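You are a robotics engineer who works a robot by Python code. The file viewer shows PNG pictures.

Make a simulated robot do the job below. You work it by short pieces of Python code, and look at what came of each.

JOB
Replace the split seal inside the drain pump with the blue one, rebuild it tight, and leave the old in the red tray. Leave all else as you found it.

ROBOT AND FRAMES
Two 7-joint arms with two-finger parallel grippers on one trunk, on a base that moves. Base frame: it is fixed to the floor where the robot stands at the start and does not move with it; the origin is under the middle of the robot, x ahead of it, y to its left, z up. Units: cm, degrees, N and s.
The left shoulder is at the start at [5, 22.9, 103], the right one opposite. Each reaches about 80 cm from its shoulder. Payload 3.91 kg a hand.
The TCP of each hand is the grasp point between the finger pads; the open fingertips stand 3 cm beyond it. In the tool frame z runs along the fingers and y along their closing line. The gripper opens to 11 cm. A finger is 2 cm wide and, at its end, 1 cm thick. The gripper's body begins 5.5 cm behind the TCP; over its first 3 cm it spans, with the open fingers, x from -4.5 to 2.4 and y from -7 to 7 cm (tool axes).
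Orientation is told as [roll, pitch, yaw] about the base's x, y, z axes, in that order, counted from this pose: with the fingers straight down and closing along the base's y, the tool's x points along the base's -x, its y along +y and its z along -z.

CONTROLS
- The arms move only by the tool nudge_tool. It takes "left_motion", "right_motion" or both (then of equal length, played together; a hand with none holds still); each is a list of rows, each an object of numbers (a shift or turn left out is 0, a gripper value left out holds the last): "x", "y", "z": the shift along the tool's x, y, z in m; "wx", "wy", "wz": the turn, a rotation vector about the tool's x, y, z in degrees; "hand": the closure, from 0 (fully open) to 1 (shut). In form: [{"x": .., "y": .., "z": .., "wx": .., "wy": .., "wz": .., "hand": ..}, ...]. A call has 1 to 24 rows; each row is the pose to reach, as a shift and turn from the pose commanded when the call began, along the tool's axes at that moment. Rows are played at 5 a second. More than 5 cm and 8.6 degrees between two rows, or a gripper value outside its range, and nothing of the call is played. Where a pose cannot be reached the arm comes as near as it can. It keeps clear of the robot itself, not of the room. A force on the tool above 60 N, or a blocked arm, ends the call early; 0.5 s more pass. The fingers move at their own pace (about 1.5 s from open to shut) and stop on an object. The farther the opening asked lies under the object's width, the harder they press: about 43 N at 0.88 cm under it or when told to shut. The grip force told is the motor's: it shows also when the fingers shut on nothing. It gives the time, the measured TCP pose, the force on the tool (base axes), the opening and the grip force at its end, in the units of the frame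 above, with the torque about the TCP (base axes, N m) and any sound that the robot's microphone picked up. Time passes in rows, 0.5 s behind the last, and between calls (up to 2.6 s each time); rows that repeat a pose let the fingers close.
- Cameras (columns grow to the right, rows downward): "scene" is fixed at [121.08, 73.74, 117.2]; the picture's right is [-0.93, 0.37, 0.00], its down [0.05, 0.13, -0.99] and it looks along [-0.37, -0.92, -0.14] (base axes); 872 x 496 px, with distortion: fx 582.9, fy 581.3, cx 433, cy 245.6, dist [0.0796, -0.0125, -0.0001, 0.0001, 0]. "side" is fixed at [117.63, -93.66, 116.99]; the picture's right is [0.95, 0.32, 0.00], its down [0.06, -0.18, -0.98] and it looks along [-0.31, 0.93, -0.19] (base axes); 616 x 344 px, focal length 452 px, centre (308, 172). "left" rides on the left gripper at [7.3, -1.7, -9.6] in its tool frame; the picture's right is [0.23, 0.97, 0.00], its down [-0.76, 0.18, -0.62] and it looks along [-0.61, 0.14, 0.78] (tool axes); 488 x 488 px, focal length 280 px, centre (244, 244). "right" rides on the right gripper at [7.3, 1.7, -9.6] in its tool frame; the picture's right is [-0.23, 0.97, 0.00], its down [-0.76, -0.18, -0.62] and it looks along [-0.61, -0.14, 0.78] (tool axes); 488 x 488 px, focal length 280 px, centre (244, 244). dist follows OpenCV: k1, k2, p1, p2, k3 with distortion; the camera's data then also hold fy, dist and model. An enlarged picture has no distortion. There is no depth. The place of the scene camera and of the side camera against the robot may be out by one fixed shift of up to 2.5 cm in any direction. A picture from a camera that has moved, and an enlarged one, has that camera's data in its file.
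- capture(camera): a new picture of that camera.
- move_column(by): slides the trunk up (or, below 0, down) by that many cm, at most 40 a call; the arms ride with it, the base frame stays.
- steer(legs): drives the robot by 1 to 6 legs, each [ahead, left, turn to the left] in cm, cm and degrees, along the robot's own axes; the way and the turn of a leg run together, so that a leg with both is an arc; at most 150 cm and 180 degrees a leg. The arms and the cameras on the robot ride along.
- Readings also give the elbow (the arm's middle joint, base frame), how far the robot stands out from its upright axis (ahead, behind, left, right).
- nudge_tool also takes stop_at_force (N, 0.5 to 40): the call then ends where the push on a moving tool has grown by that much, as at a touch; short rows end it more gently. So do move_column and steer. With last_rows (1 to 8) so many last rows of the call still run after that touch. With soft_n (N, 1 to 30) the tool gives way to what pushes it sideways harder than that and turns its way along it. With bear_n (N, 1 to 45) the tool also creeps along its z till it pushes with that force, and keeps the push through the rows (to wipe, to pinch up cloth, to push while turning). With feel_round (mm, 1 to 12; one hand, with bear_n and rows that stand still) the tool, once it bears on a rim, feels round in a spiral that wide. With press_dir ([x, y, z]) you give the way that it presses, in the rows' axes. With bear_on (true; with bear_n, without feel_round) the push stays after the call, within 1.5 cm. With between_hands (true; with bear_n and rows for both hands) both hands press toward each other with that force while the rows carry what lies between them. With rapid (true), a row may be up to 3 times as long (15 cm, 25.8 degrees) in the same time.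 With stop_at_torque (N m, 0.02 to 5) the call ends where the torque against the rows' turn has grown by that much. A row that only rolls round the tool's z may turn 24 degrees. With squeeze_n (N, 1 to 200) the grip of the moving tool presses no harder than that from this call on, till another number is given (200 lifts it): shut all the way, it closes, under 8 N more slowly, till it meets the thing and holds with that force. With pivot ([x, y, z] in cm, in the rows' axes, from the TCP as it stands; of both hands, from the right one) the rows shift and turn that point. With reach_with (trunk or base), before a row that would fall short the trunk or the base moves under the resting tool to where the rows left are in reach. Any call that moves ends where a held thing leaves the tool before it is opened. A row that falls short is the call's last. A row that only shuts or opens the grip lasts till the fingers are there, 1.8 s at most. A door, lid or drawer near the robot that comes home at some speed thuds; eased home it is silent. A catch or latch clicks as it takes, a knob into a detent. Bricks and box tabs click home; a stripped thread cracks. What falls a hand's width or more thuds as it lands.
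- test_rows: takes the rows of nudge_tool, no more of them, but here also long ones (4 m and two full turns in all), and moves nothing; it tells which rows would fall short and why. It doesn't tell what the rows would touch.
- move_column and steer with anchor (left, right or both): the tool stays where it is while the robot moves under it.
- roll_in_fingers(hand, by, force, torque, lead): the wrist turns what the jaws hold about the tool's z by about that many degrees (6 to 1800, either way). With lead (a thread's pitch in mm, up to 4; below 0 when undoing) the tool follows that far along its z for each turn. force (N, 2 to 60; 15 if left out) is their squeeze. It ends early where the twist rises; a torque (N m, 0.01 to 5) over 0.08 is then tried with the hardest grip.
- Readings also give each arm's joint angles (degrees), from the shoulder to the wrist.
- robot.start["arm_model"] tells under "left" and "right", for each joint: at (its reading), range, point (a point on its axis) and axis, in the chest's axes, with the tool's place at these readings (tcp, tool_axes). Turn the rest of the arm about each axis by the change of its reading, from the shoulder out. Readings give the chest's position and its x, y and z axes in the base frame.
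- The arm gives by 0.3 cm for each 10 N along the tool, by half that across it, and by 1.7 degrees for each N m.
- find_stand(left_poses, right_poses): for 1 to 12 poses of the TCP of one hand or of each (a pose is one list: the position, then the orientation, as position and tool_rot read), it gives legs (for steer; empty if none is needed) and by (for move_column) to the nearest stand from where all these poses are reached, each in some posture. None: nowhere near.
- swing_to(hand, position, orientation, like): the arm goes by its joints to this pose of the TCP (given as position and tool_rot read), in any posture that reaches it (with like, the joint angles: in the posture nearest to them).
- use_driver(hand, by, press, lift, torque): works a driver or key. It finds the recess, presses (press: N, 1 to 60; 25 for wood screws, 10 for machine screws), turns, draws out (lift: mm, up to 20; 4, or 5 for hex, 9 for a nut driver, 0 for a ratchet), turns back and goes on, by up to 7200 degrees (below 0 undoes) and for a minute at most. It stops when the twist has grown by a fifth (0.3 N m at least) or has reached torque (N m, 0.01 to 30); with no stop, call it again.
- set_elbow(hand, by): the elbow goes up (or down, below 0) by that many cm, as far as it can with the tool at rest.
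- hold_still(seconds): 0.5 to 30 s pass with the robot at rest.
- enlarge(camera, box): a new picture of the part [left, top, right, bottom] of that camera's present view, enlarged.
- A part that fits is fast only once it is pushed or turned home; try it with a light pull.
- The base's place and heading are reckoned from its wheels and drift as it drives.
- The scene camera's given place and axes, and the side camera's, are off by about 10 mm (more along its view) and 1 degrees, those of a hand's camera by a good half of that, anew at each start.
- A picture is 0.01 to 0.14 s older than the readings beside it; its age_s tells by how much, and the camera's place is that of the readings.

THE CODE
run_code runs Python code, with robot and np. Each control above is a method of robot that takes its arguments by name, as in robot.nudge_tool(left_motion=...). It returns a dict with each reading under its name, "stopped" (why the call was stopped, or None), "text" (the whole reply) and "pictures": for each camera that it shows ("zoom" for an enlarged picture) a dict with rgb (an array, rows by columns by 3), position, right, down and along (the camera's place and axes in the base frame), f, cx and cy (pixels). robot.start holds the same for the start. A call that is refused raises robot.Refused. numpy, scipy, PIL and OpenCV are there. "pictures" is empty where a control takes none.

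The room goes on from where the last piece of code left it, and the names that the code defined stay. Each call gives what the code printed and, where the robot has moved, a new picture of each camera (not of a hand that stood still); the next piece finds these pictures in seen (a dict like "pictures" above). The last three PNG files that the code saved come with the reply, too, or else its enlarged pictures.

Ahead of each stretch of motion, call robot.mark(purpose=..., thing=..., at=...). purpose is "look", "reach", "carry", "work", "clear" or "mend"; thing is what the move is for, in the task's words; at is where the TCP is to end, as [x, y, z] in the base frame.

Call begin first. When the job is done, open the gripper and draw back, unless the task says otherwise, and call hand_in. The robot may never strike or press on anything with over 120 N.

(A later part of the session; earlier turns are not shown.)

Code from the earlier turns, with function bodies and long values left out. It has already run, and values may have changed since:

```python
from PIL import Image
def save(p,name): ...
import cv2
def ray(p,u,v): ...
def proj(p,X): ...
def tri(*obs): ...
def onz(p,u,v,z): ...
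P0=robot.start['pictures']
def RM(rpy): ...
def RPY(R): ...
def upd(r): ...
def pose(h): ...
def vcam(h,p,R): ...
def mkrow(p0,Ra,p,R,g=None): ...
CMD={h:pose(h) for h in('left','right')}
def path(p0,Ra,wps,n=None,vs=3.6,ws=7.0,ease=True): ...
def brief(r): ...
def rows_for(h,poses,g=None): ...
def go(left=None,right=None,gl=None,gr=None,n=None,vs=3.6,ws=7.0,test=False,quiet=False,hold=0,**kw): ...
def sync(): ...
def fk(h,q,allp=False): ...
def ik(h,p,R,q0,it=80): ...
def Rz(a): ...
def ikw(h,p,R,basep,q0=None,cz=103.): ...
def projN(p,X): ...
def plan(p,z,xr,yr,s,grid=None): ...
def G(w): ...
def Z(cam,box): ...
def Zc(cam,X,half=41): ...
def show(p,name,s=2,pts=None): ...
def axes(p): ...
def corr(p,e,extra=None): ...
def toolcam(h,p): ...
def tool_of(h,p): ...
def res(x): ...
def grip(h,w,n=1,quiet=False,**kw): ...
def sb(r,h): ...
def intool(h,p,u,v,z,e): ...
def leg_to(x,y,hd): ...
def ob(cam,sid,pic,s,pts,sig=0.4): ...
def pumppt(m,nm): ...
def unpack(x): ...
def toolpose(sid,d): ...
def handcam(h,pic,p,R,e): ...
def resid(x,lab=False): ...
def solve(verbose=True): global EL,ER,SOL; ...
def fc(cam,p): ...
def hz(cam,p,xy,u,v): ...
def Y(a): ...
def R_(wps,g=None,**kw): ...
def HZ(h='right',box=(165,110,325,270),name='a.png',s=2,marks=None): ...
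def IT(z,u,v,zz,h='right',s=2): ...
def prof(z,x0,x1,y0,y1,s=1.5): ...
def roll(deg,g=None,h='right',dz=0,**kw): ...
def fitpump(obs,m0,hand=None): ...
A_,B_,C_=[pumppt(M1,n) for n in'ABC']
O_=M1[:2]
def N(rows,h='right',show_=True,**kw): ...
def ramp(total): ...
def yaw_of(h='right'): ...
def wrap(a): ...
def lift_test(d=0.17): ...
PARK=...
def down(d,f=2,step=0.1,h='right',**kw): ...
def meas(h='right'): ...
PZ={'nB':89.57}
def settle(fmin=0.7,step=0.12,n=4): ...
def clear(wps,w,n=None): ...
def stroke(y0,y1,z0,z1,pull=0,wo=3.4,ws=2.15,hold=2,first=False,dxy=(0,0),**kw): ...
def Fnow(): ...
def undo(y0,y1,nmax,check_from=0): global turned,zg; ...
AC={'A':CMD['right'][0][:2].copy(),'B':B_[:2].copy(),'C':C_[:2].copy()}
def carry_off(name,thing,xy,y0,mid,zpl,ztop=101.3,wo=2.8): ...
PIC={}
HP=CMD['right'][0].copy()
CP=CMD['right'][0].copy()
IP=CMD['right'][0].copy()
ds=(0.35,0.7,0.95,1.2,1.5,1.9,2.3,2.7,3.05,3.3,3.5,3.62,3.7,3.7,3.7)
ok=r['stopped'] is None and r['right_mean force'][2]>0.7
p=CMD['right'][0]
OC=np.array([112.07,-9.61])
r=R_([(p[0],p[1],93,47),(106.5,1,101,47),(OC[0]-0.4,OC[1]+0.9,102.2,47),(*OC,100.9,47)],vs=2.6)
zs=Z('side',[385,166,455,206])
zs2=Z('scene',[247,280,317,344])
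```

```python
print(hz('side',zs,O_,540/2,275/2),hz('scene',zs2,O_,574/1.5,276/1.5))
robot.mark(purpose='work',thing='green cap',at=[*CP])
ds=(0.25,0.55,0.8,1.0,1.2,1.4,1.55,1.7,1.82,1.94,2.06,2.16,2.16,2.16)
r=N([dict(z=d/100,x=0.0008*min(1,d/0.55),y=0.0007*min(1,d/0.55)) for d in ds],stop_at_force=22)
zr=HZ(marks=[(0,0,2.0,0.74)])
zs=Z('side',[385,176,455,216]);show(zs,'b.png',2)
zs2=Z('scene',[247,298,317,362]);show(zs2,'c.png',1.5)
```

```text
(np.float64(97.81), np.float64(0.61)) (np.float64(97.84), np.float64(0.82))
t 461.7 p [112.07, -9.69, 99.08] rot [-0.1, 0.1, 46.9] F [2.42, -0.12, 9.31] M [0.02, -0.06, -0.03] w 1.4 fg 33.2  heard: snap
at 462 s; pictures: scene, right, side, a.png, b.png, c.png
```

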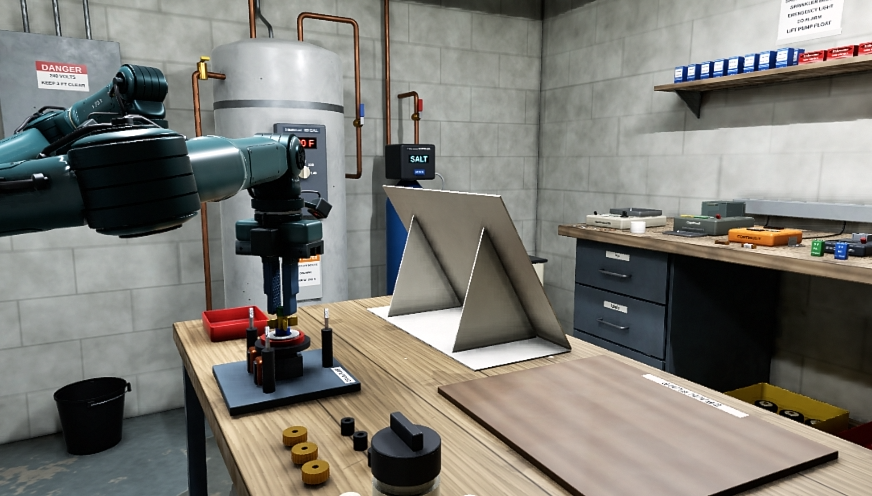

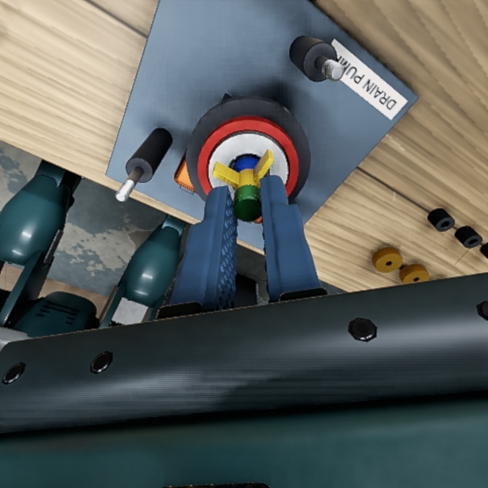

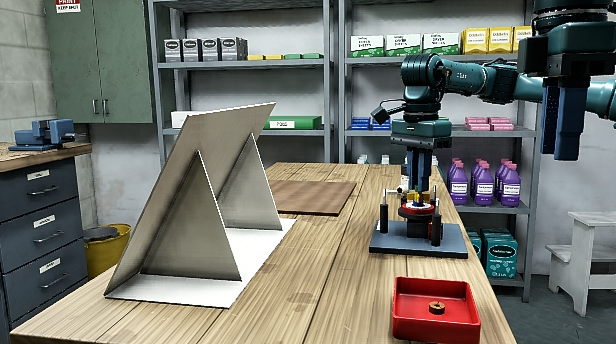

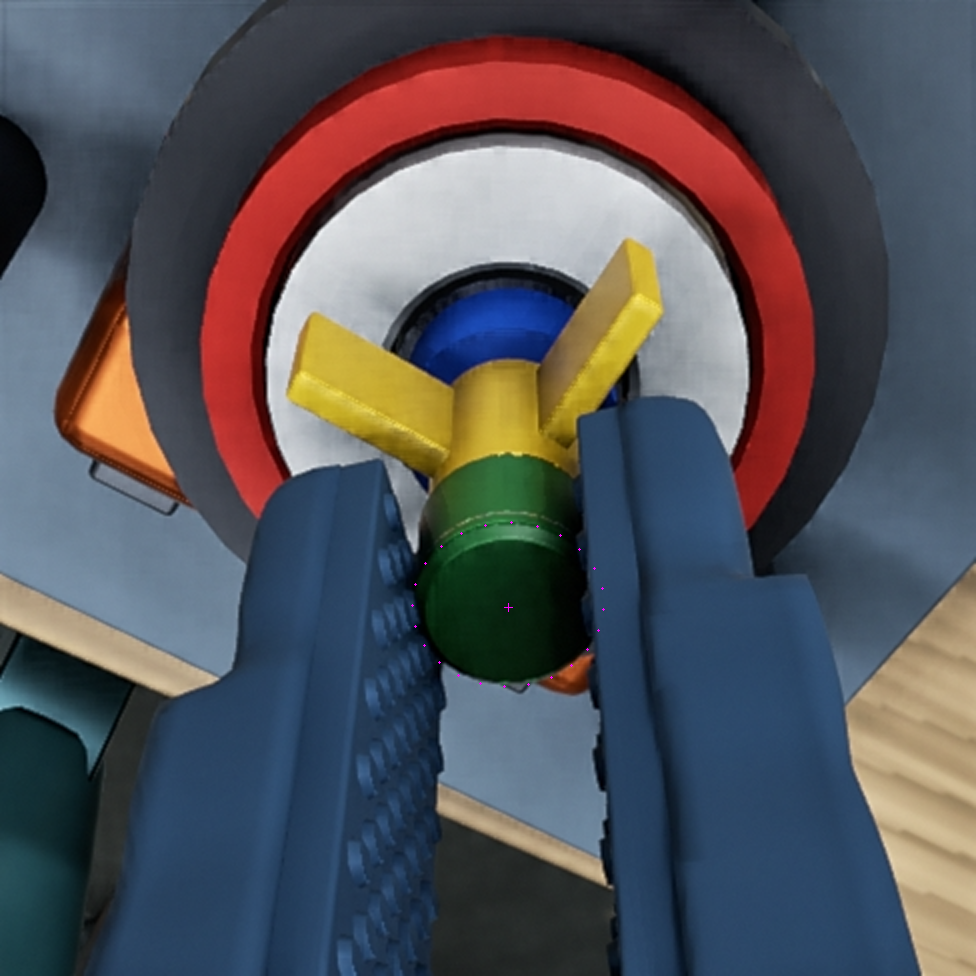

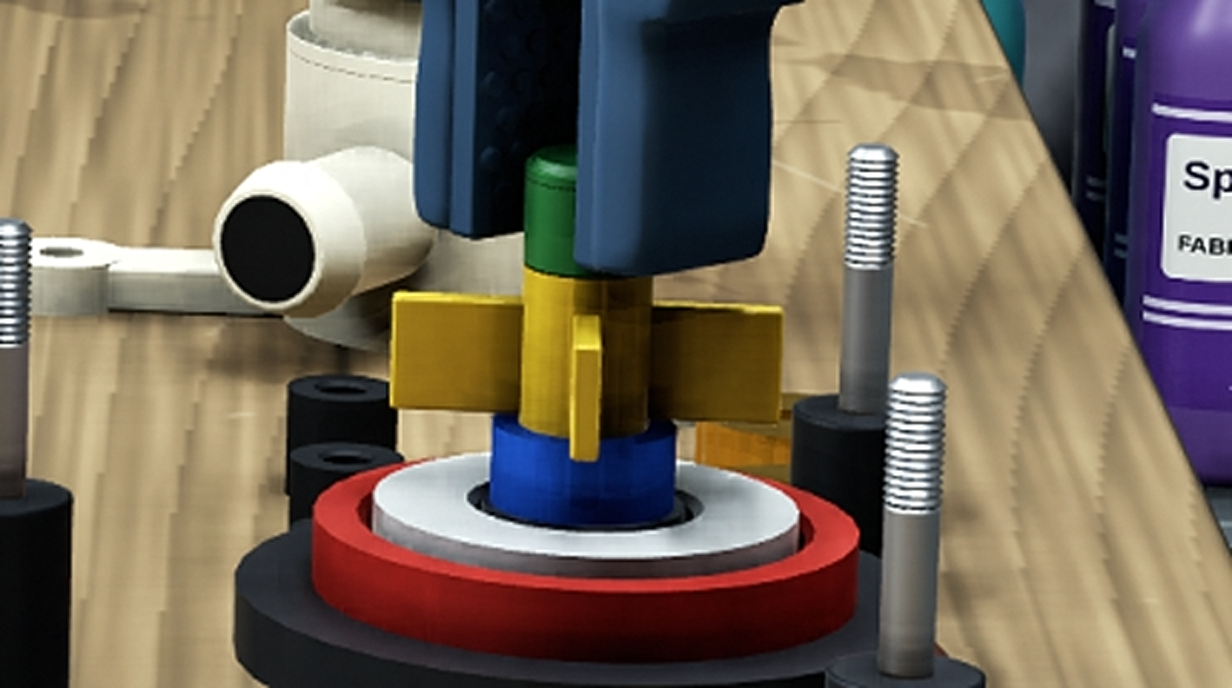

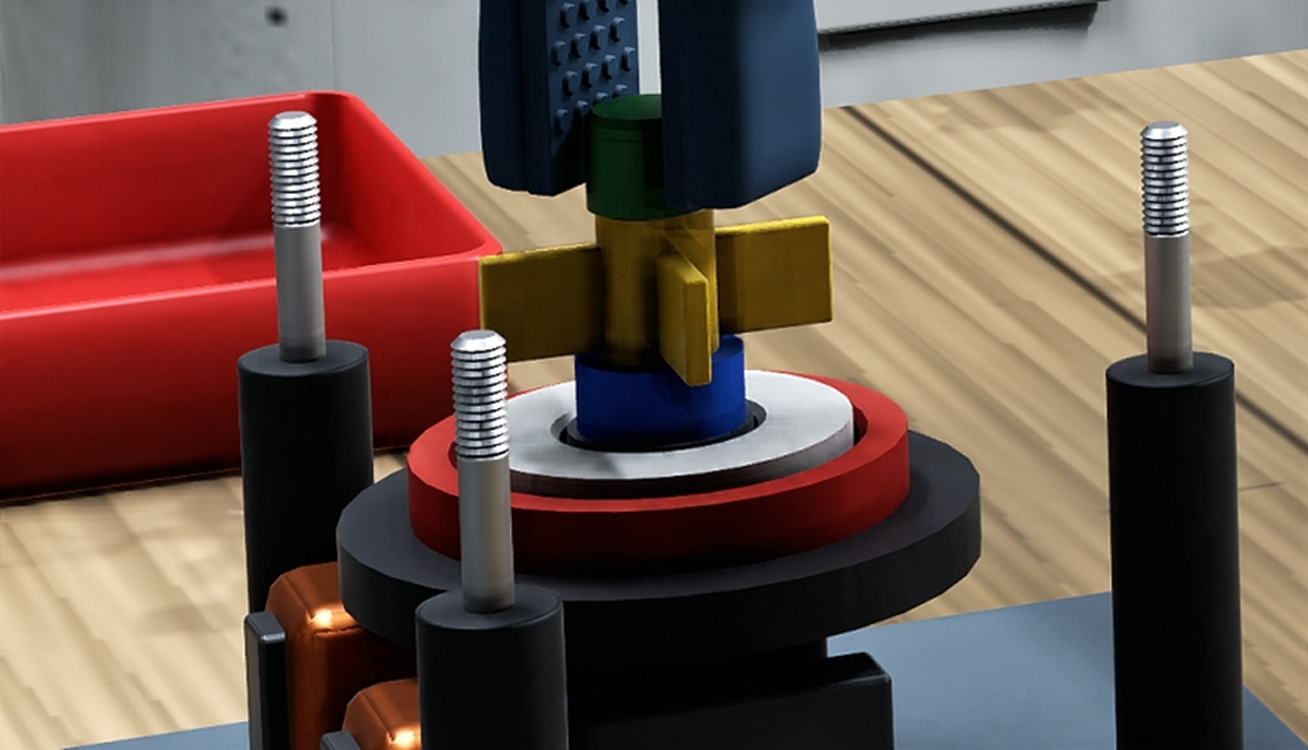

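```python
r=N([dict(z=-0.002),dict(z=-0.0036),dict(z=-0.0042),dict(z=-0.0042),dict(z=-0.0042)])
for i in range(2):
    if r['right_mean force'][2]<-1.2 or 'pop' in r['text']:break
    r=N([dict(z=-0.0005)]*3)
held=r['right_mean force'][2]<-1.2 and 'pop' not in r['text'];print(held,CMD['right'][0])
if held:
    p=CMD['right'][0].copy()
    robot.mark(purpose='clear',thing='green cap',at=[p[0],p[1],102])
    r=N([dict(hand=float(G(3.4)))])
    x,y=PARK['hous']
    robot.mark(purpose='reach',thing='pump housing',at=[x,y,92.35])
    wp=[(p[0],p[1],102,48),(111,2,103,52),(x+0.2,y-2.5,101.2,61),(x,y,99,62),(x,y,92.36,62)]
    n=len(path(*CMD['right'],[(np.array(q[:3],float),Y(q[3])) for q in wp],vs=3.0))
    r=R_(wp,g=[3.4]*3+[7.4]*(n-3),n=n)
    zr=HZ(box=(80,40,420,380),marks=[(0,0,-1.9,2.95)])
    zs2=Z('scene',[247,298,317,362]);show(zs2,'c.png',1.5)
```

```text
t 462.8 p [112.06, -9.69, 99.08] rot [-0.2, 0.0, 46.9] F [2.32, -1.19, 0.01] M [-0.06, -0.07, 0.01] w 1.4 fg 32.4 
t 463.5 p [112.06, -9.69, 99.08] rot [-0.2, 0.0, 46.9] F [2.62, -2.01, -1.39] M [-0.04, -0.04, 0.02] w 1.4 fg 32.9 
True [111.96  -9.62  99.21]
t 464.3 p [112.04, -9.46, 99.25] rot [-0.1, 0.0, 46.9] F [0.9, -0.61, -0.51] M [0.0, 0.01, -0.02] w 3.42 fg 0.1 
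t 468.7 right | position: [109.25, 28.98, 92.13] tool_rot: [-0.3, 0.2, 62.1] contact_force: [0.3, -0.6, 0.3] moment: [0.0, -0.02, 0.02] gripper_width: 7.38 finger_force: 0.1 | stopped: None |
at 469 s; pictures: scene, right, side, a.png, c.png
```

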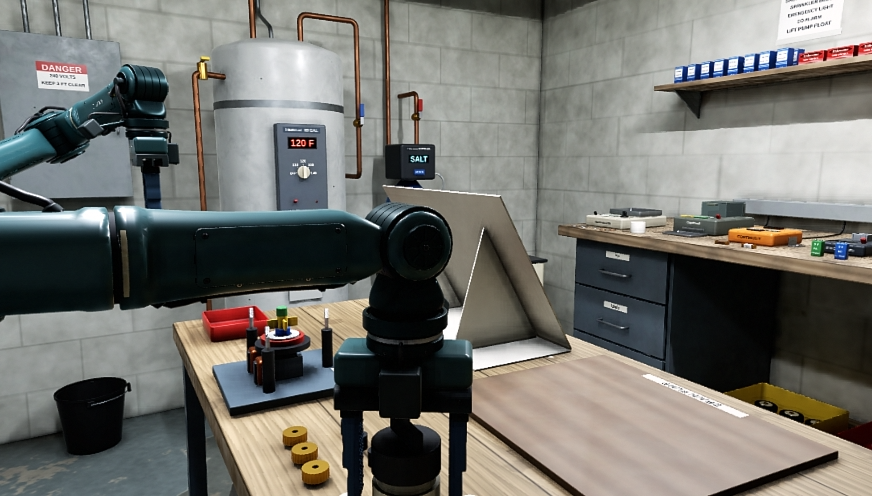

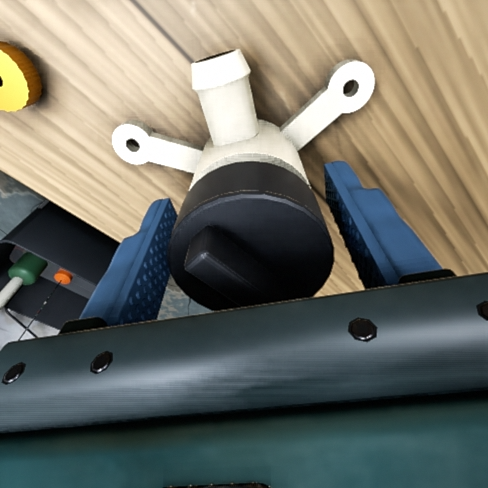

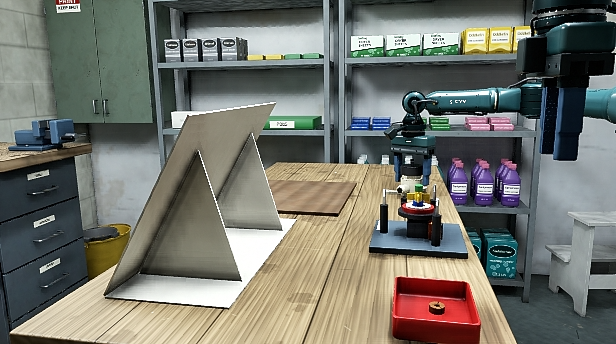

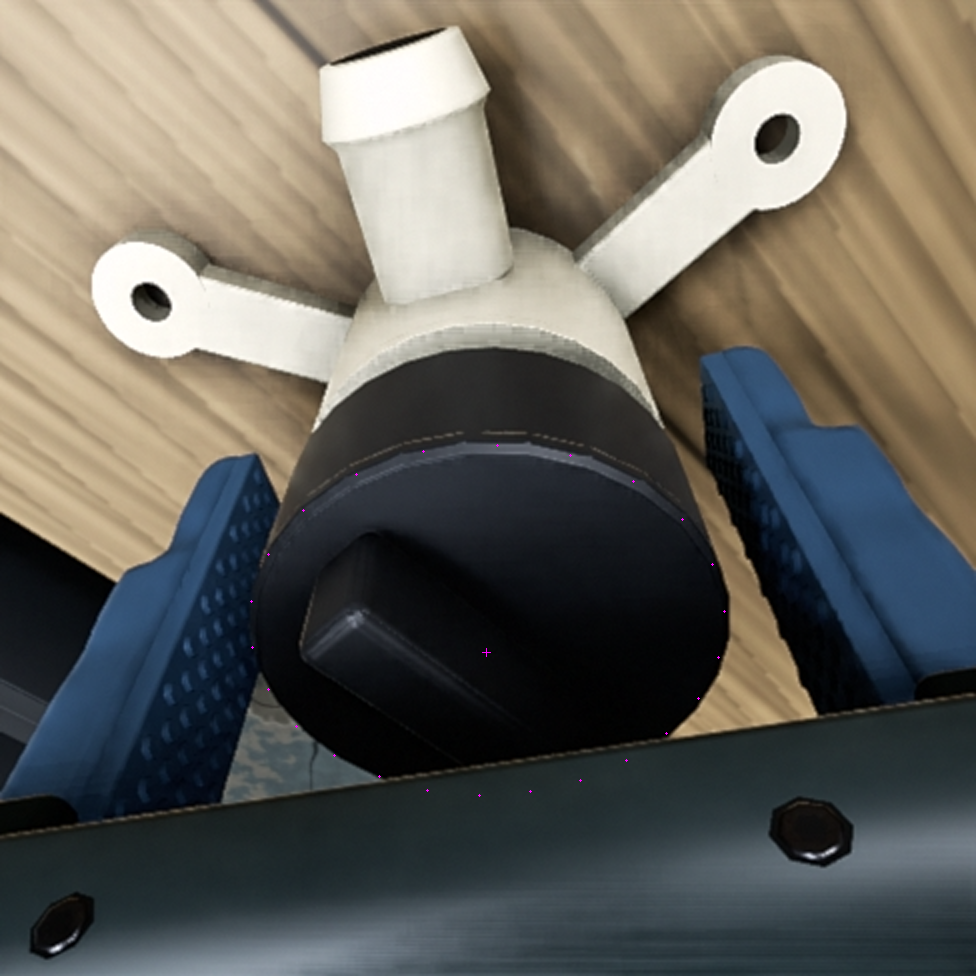

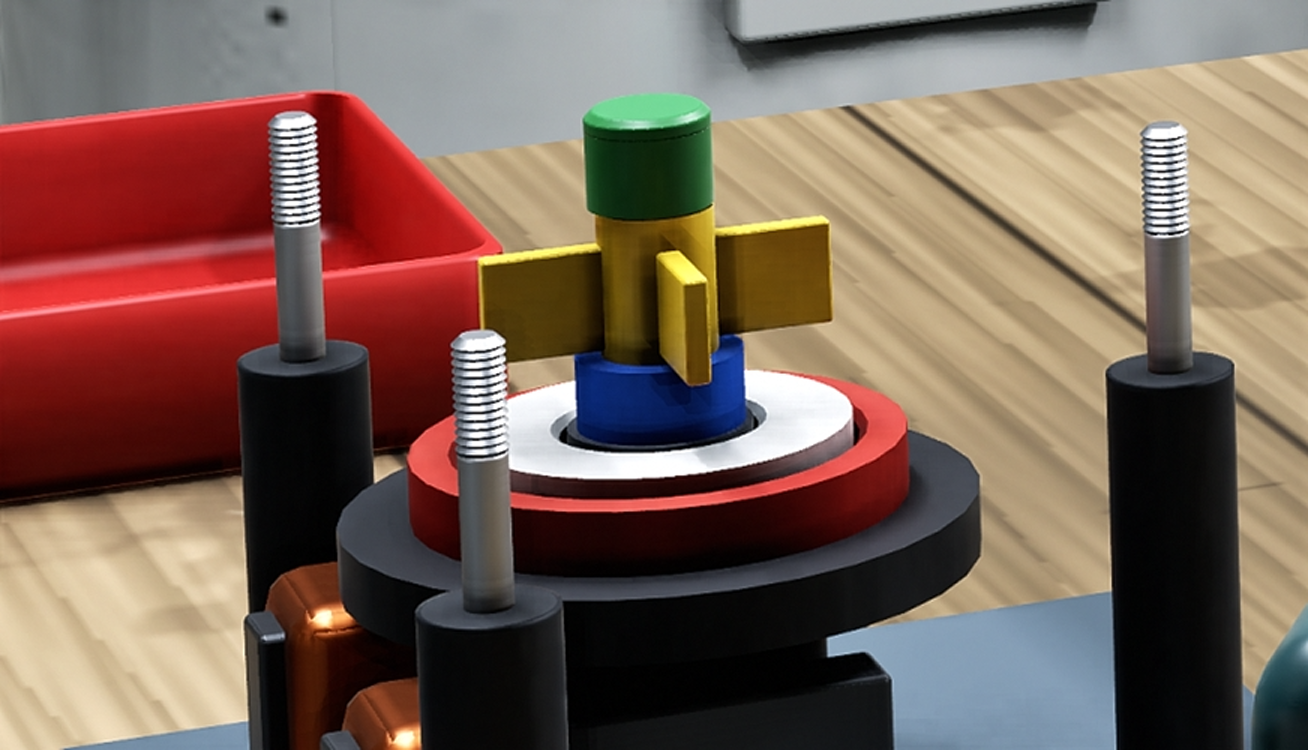

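```python
r=N([dict(x=0.001,y=0.0005,hand=float(G(6.6))),dict(x=0.001,y=0.0005,hand=float(G(6.6))),dict(x=0.001,y=0.0005,hand=float(G(5.25)))])
robot.mark(purpose='carry',thing='pump housing',at=[*HP])
p=CMD['right'][0];OH=np.array([112.04,-9.68])
wp=[(p[0],p[1],96.5,62),(109.8,19,103,62),(111.5,-1,106.5,62),(OH[0]-0.05,OH[1]+0.5,106.2,62),(*OH,105,62),(*OH,103.1,62)]
r=R_(wp,vs=2.8)
zr=HZ(box=(80,40,420,380))
zs=Z('side',[370,165,460,215]);show(zs,'b.png',2)
zs2=Z('scene',[240,285,340,342]);show(zs2,'c.png',1.5)
```

```text
t 469.8 p [109.14, 28.97, 92.26] rot [-0.3, 0.2, 62.1] F [0.43, 0.19, -0.01] M [0.01, -0.01, 0.0] w 5.81 fg 27.4 
t 474.3 right | position: [112.1, -9.67, 103.06] tool_rot: [-0.3, 0.2, 62.1] contact_force: [0.3, -0.2, -1.3] moment: [-0.01, 0.0, -0.02] gripper_width: 5.8 finger_force: 26.8 | stopped: None |
at 474 s; pictures: scene, right, side, a.png, b.png, c.png
```

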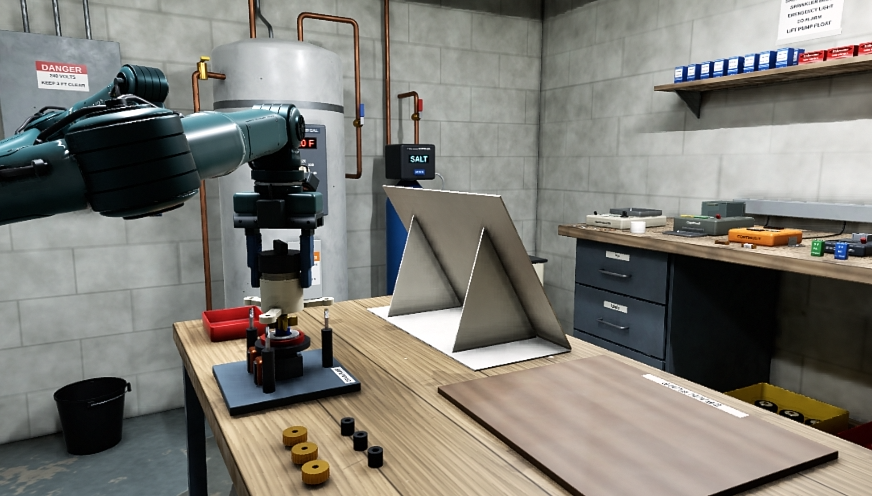

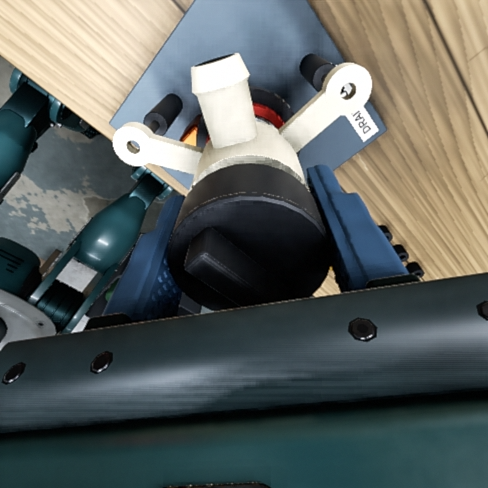

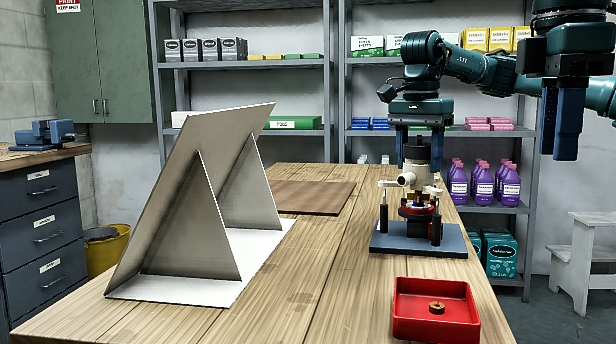

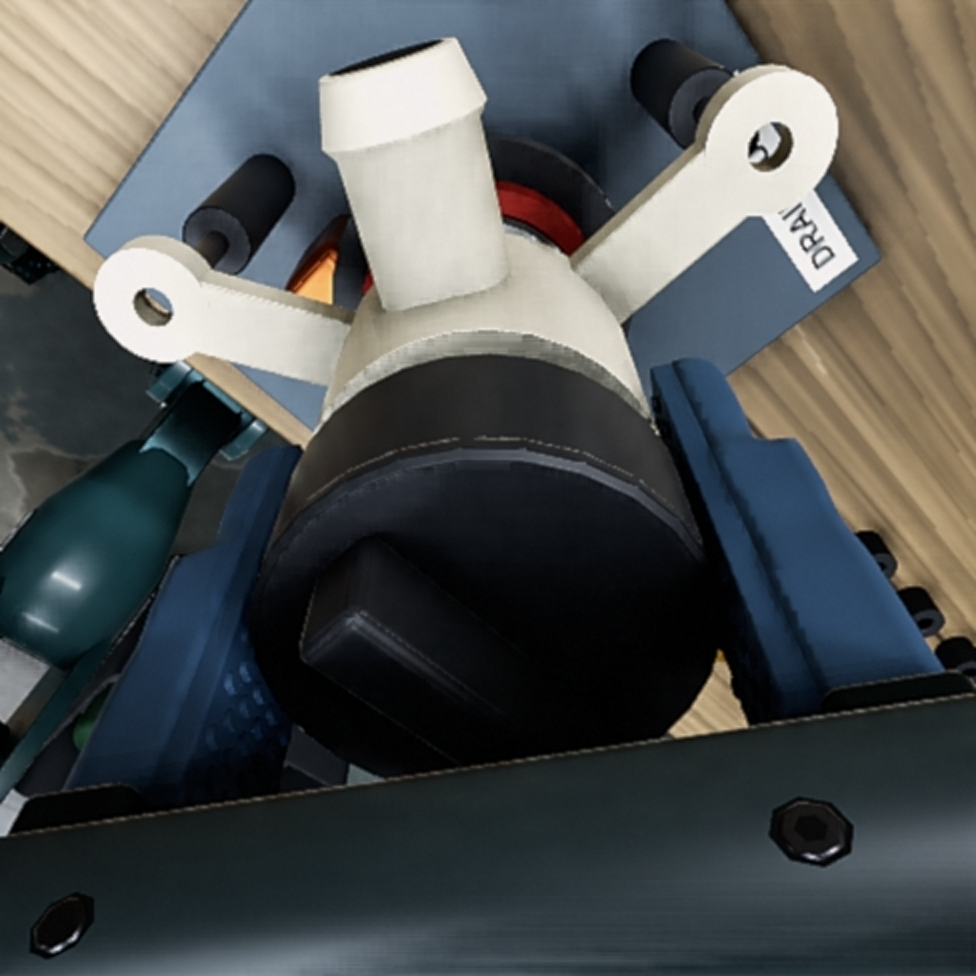

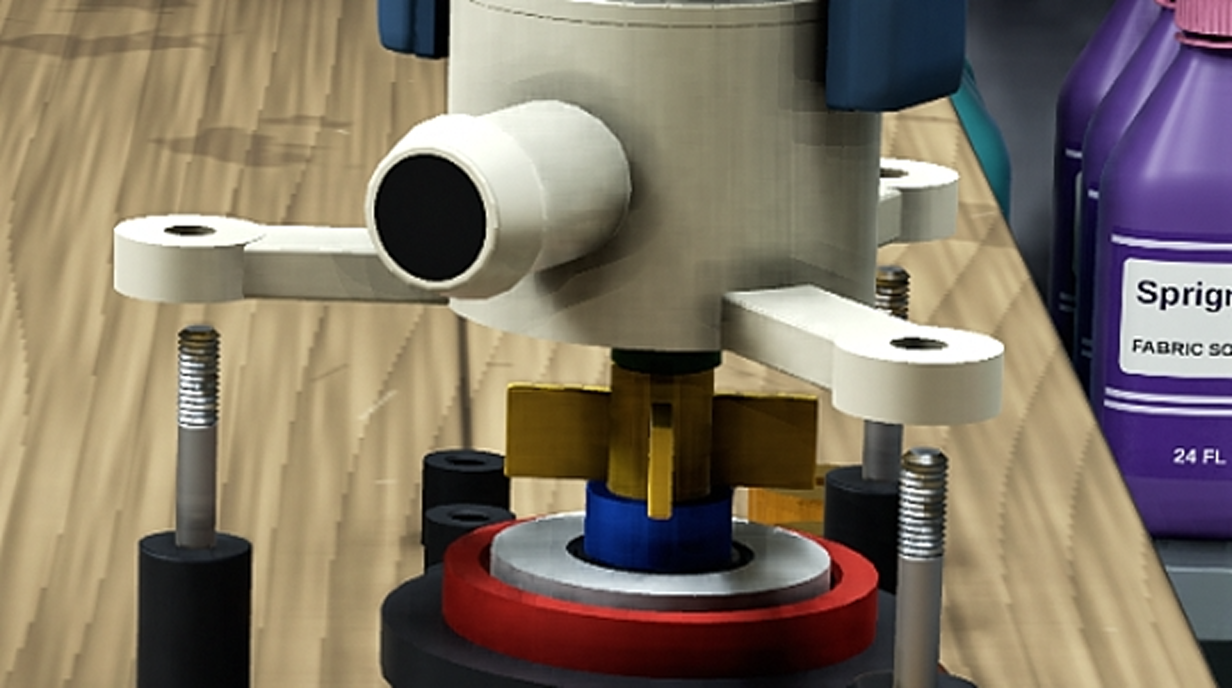

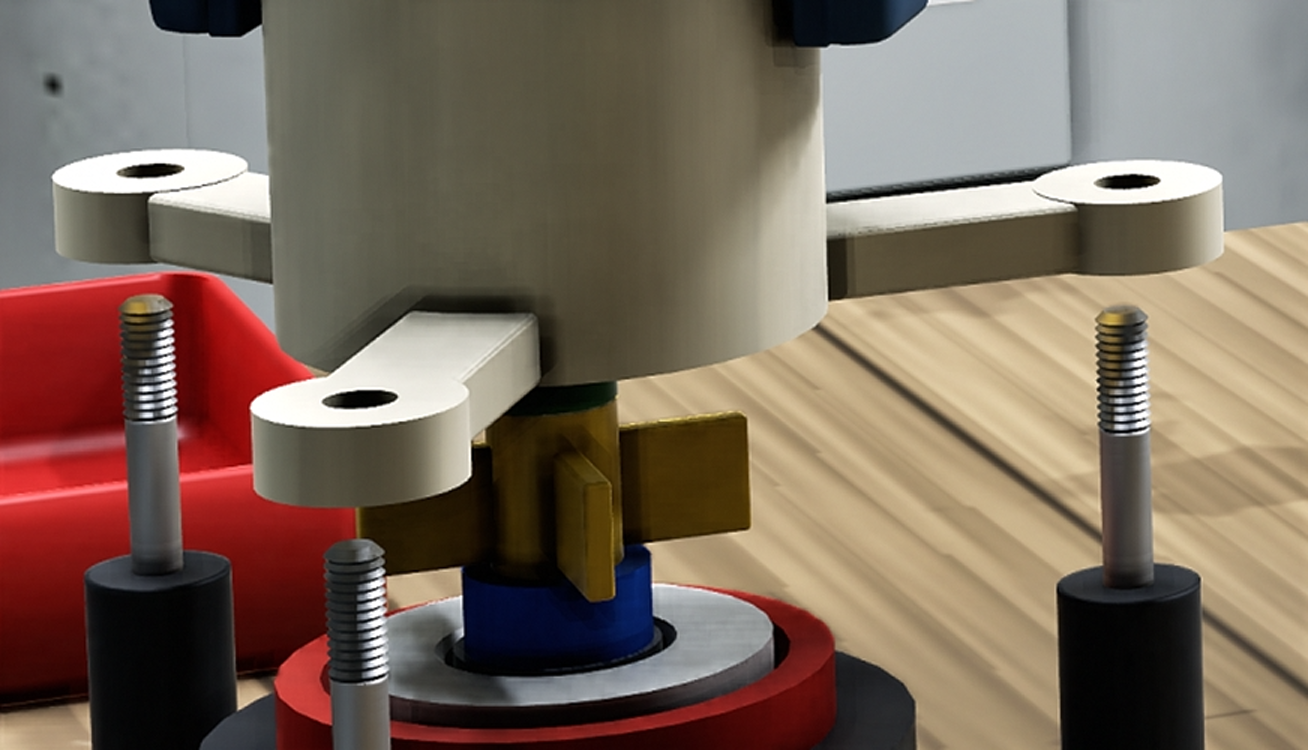

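```python
S_=fc('scene',zs2);D_=fc('side',zs)
def T2(a,b):return tri((S_,(a[0]+.5)/1.5-.5,(a[1]+.5)/1.5-.5),(D_,(b[0]+.5)/2-.5,(b[1]+.5)/2-.5))
for nm,e,s_ in[('A',((1127,181),(190,230)),((1121,310),(199,329))),('B',((150,170.5),(918,344)),((146,299),(924,452))),('C',((360,399),(886,173)),((354,544),(893,270)))]:
    E,r1=T2(*e);S2,r2=T2(*s_);print(nm,E-S2,r1,r2)
# hand camera: ear holes against post tops and plate corners
for zz in(5.35,5.45):print('ears',IT(zr,770,146,zz),IT(zr,153,306,zz),np.linalg.norm(IT(zr,770,146,zz)-IT(zr,153,306,zz)))
ref=PIC['hous_on'];print('ref ears',IT(ref,767,143,5.4),IT(ref,151,306,5.4),'ref studs',IT(ref,803,176,3.05),IT(ref,103,357,3.05))
print('ref plate',IT(ref,24,274,11.83),IT(ref,934,292,11.83),' now',IT(zr,83,238,11.83+3.78),IT(zr,881,256,11.83+3.78))
```

```text
A [-0.13 -0.11  1.43] [0.01, 0.01] [0.01, 0.01]
B [-0.12 -0.11  1.43] [0.0, 0.0] [0.0, 0.0]
C [-0.14 -0.09  1.44] [0.04, 0.04] [0.06, 0.06]
ears [3.18 5.53 5.35] [ 3.12 -5.44  5.35] 10.973860449288239
ears [3.15 5.56 5.45] [ 3.1  -5.49  5.45] 11.048983853543836
ref ears [3.22 5.5  5.4 ] [ 3.12 -5.5   5.4 ] ref studs [3.27 5.34 3.05] [ 3.15 -5.53  3.05]
ref plate [  2.98 -11.35  11.83] [-2.94 11.47 11.83]  now [  2.8  -11.35  15.61] [-3.21 11.59 15.61]
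at 474 s; pictures: none, as the robot has not moved
```

```python
p,R=CMD['right'];c=R.T@np.array([0.13,0.11,0])/100
ds=(0.1,0.25,0.42,0.6,0.8,1.05,1.4,1.8,2.2,2.6,3.0,3.3,3.55,3.72,3.84,3.92,3.92,3.92)
r=N([dict(z=d/100,x=float(c[0]*min(1,d/0.2)),y=float(c[1]*min(1,d/0.2))) for d in ds],stop_at_force=8)
print(CMD['right'][0])
zr=HZ(box=(80,40,420,380))
zs=Z('side',[370,165,460,215]);show(zs,'b.png',2)
zs2=Z('scene',[205,255,375,352]);show(zs2,'c.png',1.5)
```

```text
t 478.1 p [112.28, -9.56, 99.24] rot [-0.3, 0.2, 62.1] F [0.06, 0.09, 1.34] M [-0.01, 0.01, 0.04] w 5.8 fg 26.0 
[112.17  -9.57  99.18]
at 478 s; pictures: scene, right, side, a.png, b.png, c.png
```

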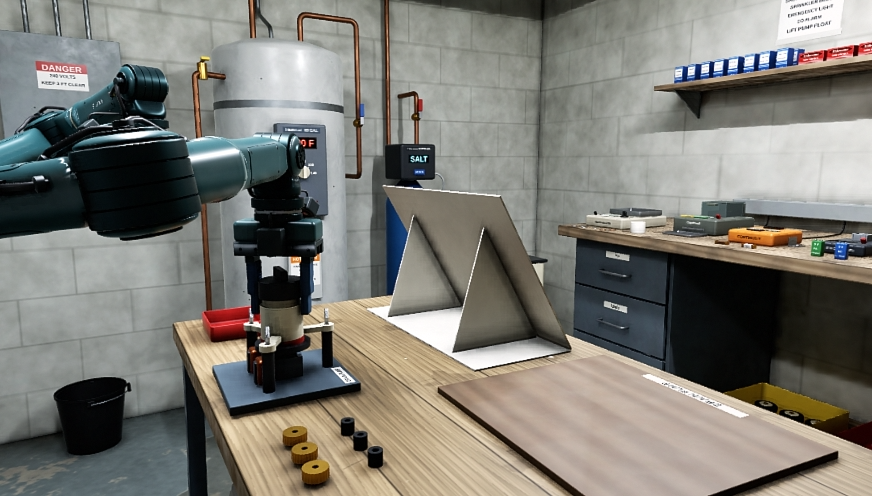

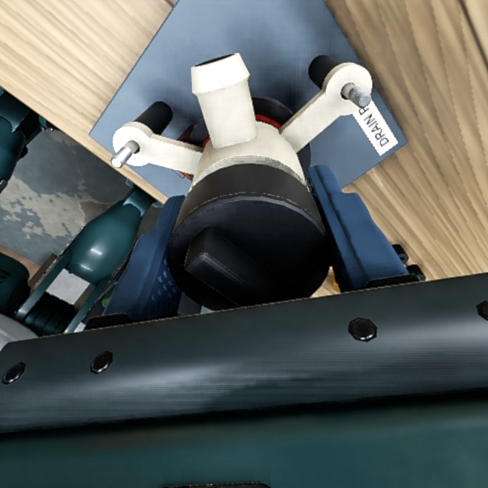

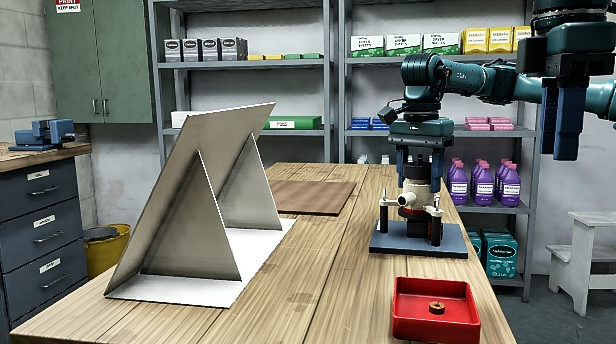

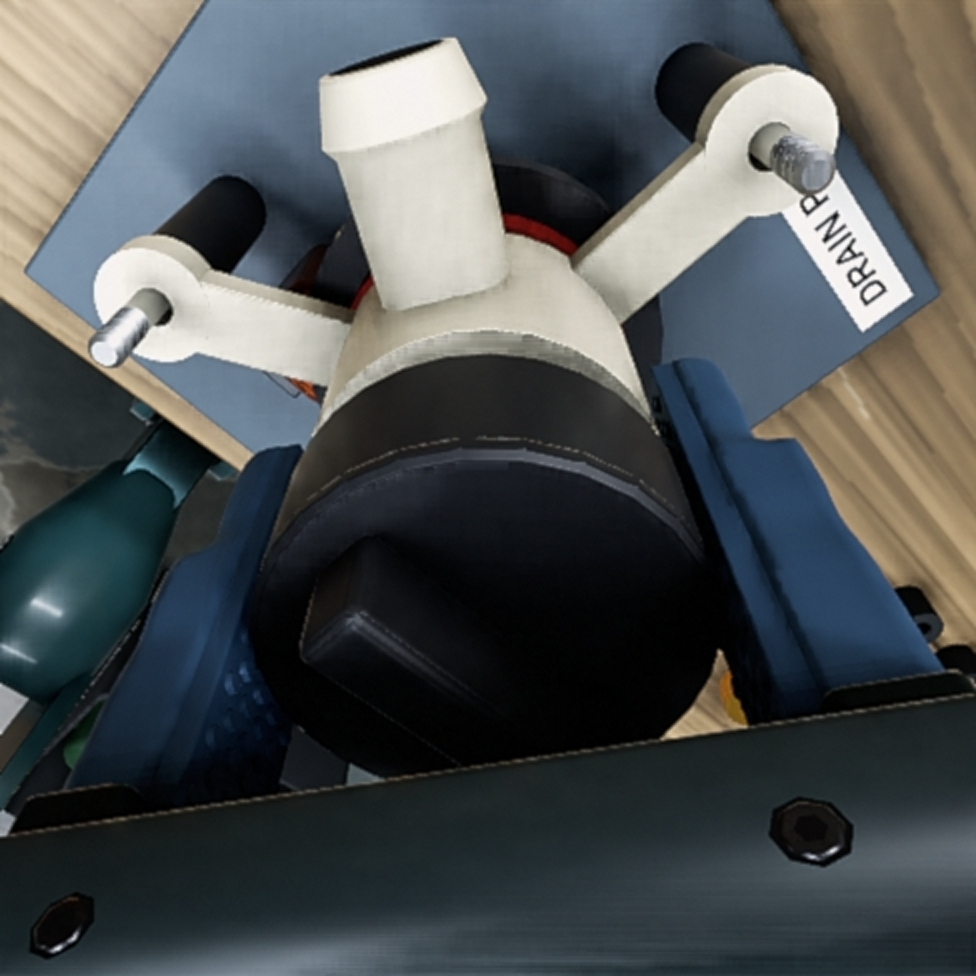

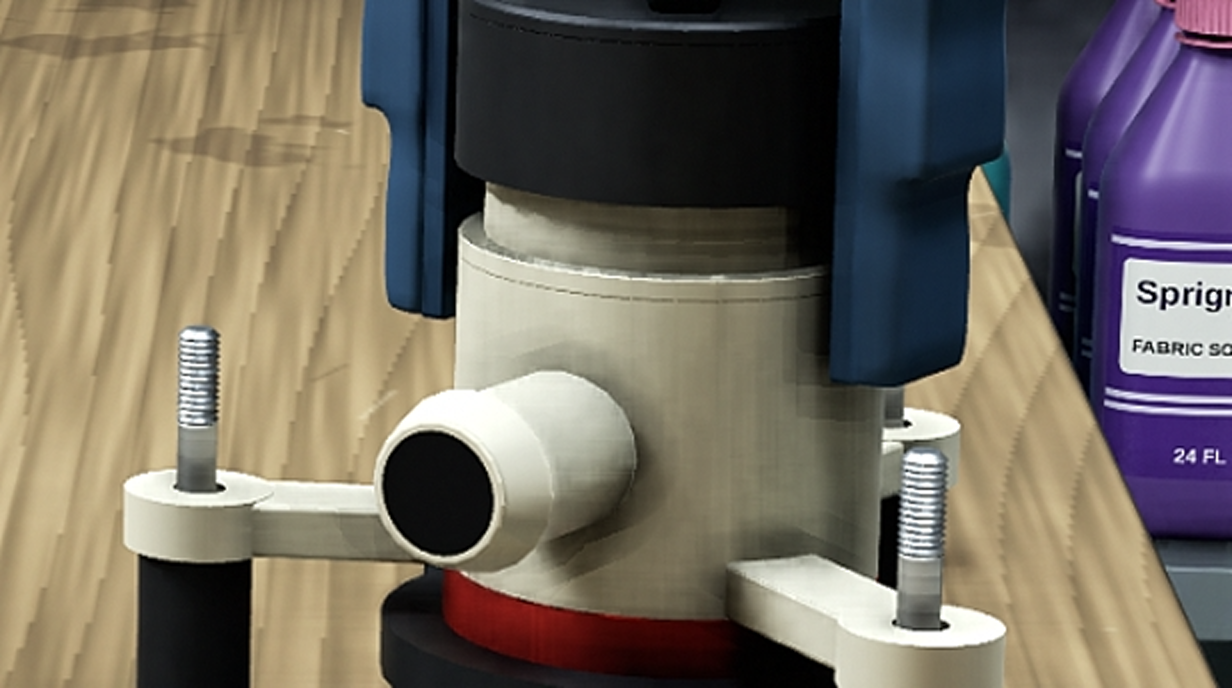

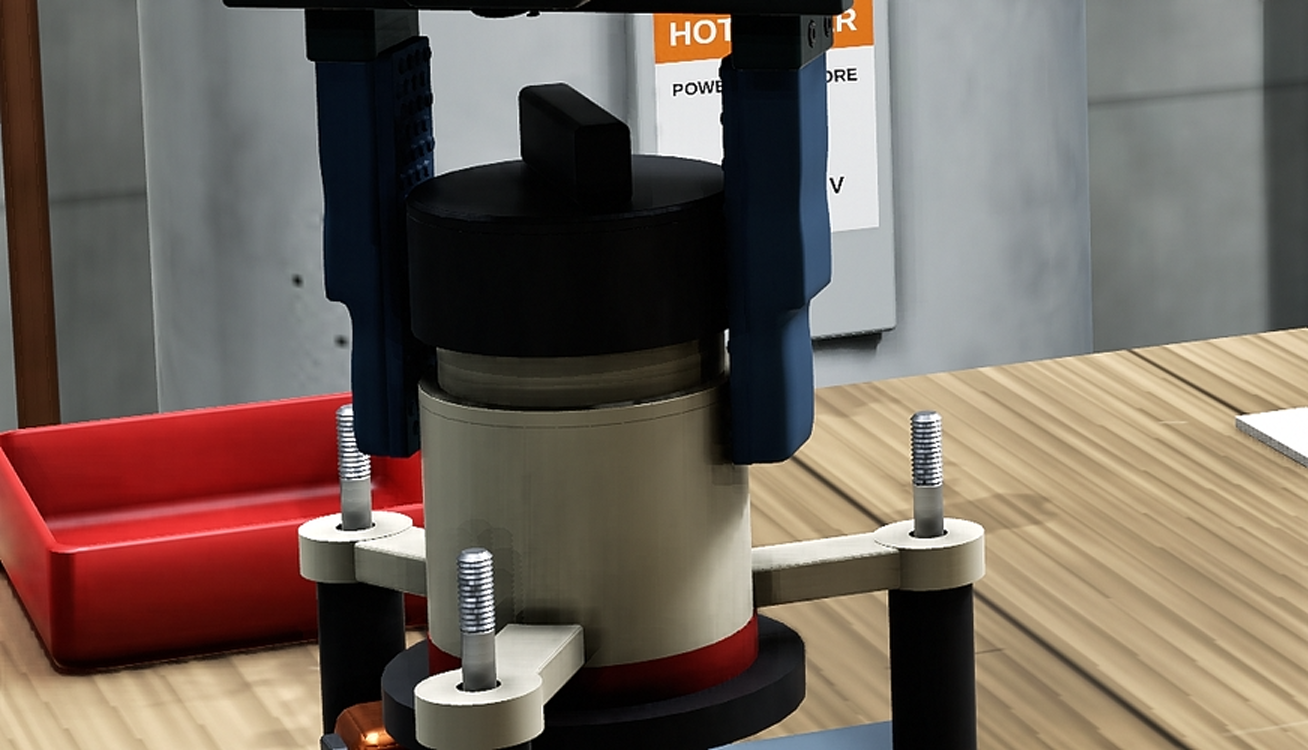

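```python
def npts(wp,**kw):return len(path(*CMD['right'],[(np.array(q[:3],float),Y(q[3])) for q in wp],**kw))
def fetch(name,thing,lead,w0,w1,ws,zadd=0.1,k=4):
    x,y=PARK[name];z=PZ[name]+zadd
    robot.mark(purpose='reach',thing=thing,at=[x,y,z])
    wp=lead+[(x,y,z+2.8,90),(x,y,z,90)];print('clear',clear(wp,max(w0,w1)))
    n=npts(wp,vs=3.0);r=R_(wp,g=[w0]*k+[w1]*(n-k),n=n)
    if r['stopped']:raise RuntimeError('stopped')
    PIC['pre']=Z('right',(165,110,325,270))
    r=N([dict(hand=float(G(ws)))]);return r
def over(thing,xy,yaw,mid,zh,zend,w):
    p=CMD['right'][0]
    robot.mark(purpose='carry',thing=thing,at=[xy[0],xy[1],zend])
    wp=[(p[0],p[1],p[2]+3.5,90)]+mid+[(*xy,zh+1.4,yaw),(*xy,zh,yaw)];print('clear',clear(wp,w))
    return R_(wp,vs=2.8)
def fixz(X,half=2.6,yaw=None):
    """zooms of both fixed cameras round a point"""
    out=[]
    for cam,hh in(('scene',20),('side',15)):
        u,v=proj(fc(cam,P0[cam]),X);H_,W_=P0[cam]['rgb'].shape[:2];hw=hh*W_/H_
        out.append(Z(cam,[u-hw,v-hh,u+hw,v+hh]))
    a=out[0]['rgb'][:,186:686].astype(np.uint8);b=cv2.resize(out[1]['rgb'][:,136:480].astype(np.uint8),(500,500),interpolation=cv2.INTER_CUBIC)
    Image.fromarray(np.hstack([a,b])).save('b.png');return out
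p=CMD['right'][0].copy()
robot.mark(purpose='clear',thing='pump housing',at=[p[0],p[1],107])
r=N([dict(hand=float(G(7.4)))])
r=fetch('sB','first spacer',[(p[0],p[1],105.5,62),(p[0]-0.3,p[1]+2.5,107.5,65),(109.5,4,103,82)],7.4,2.8,1.15,k=7)
r=over('first spacer',AC['B'],100,[(113.5,1,104.5,94),(116.3,-9,107,97),(AC['B'][0]+0.3,AC['B'][1],105,100)],100.7,97.6,1.6)
zr=HZ(marks=[(0,0,2.1,0.78),(0,0,6.85,1.05)])
zf=fixz([*B_[:2],96.8])
```

```text
t 478.7 p [112.41, -9.51, 99.04] rot [-0.3, 0.2, 62.1] F [-0.27, 0.11, 1.08] M [-0.04, 0.02, 0.02] w 7.41 fg 0.0 
clear 0.67
t 482.1 right | position: [108.27, 9.65, 89.68] tool_rot: [-0.3, 0.3, 89.9] contact_force: [0.6, -0.6, 0.5] moment: [-0.01, 0.01, 0.02] gripper_width: 2.77 finger_force: 0.0 | stopped: None | 
t 482.6 p [108.26, 9.65, 89.67] rot [-0.3, 0.3, 89.9] F [-0.25, 0.07, 0.01] M [0.03, 0.0, 0.01] w 1.48 fg 13.1 
clear 0.53
t 486.7 right | position: [115.82, -14.92, 100.93] tool_rot: [-0.3, 0.4, 100.0] contact_force: [-0.1, -0.6, 0.7] moment: [0.01, 0.0, 0.01] gripper_width: 1.48 finger_force: 13.3 | stopped: None |
at 487 s; pictures: scene, right, side, a.png, b.png
```

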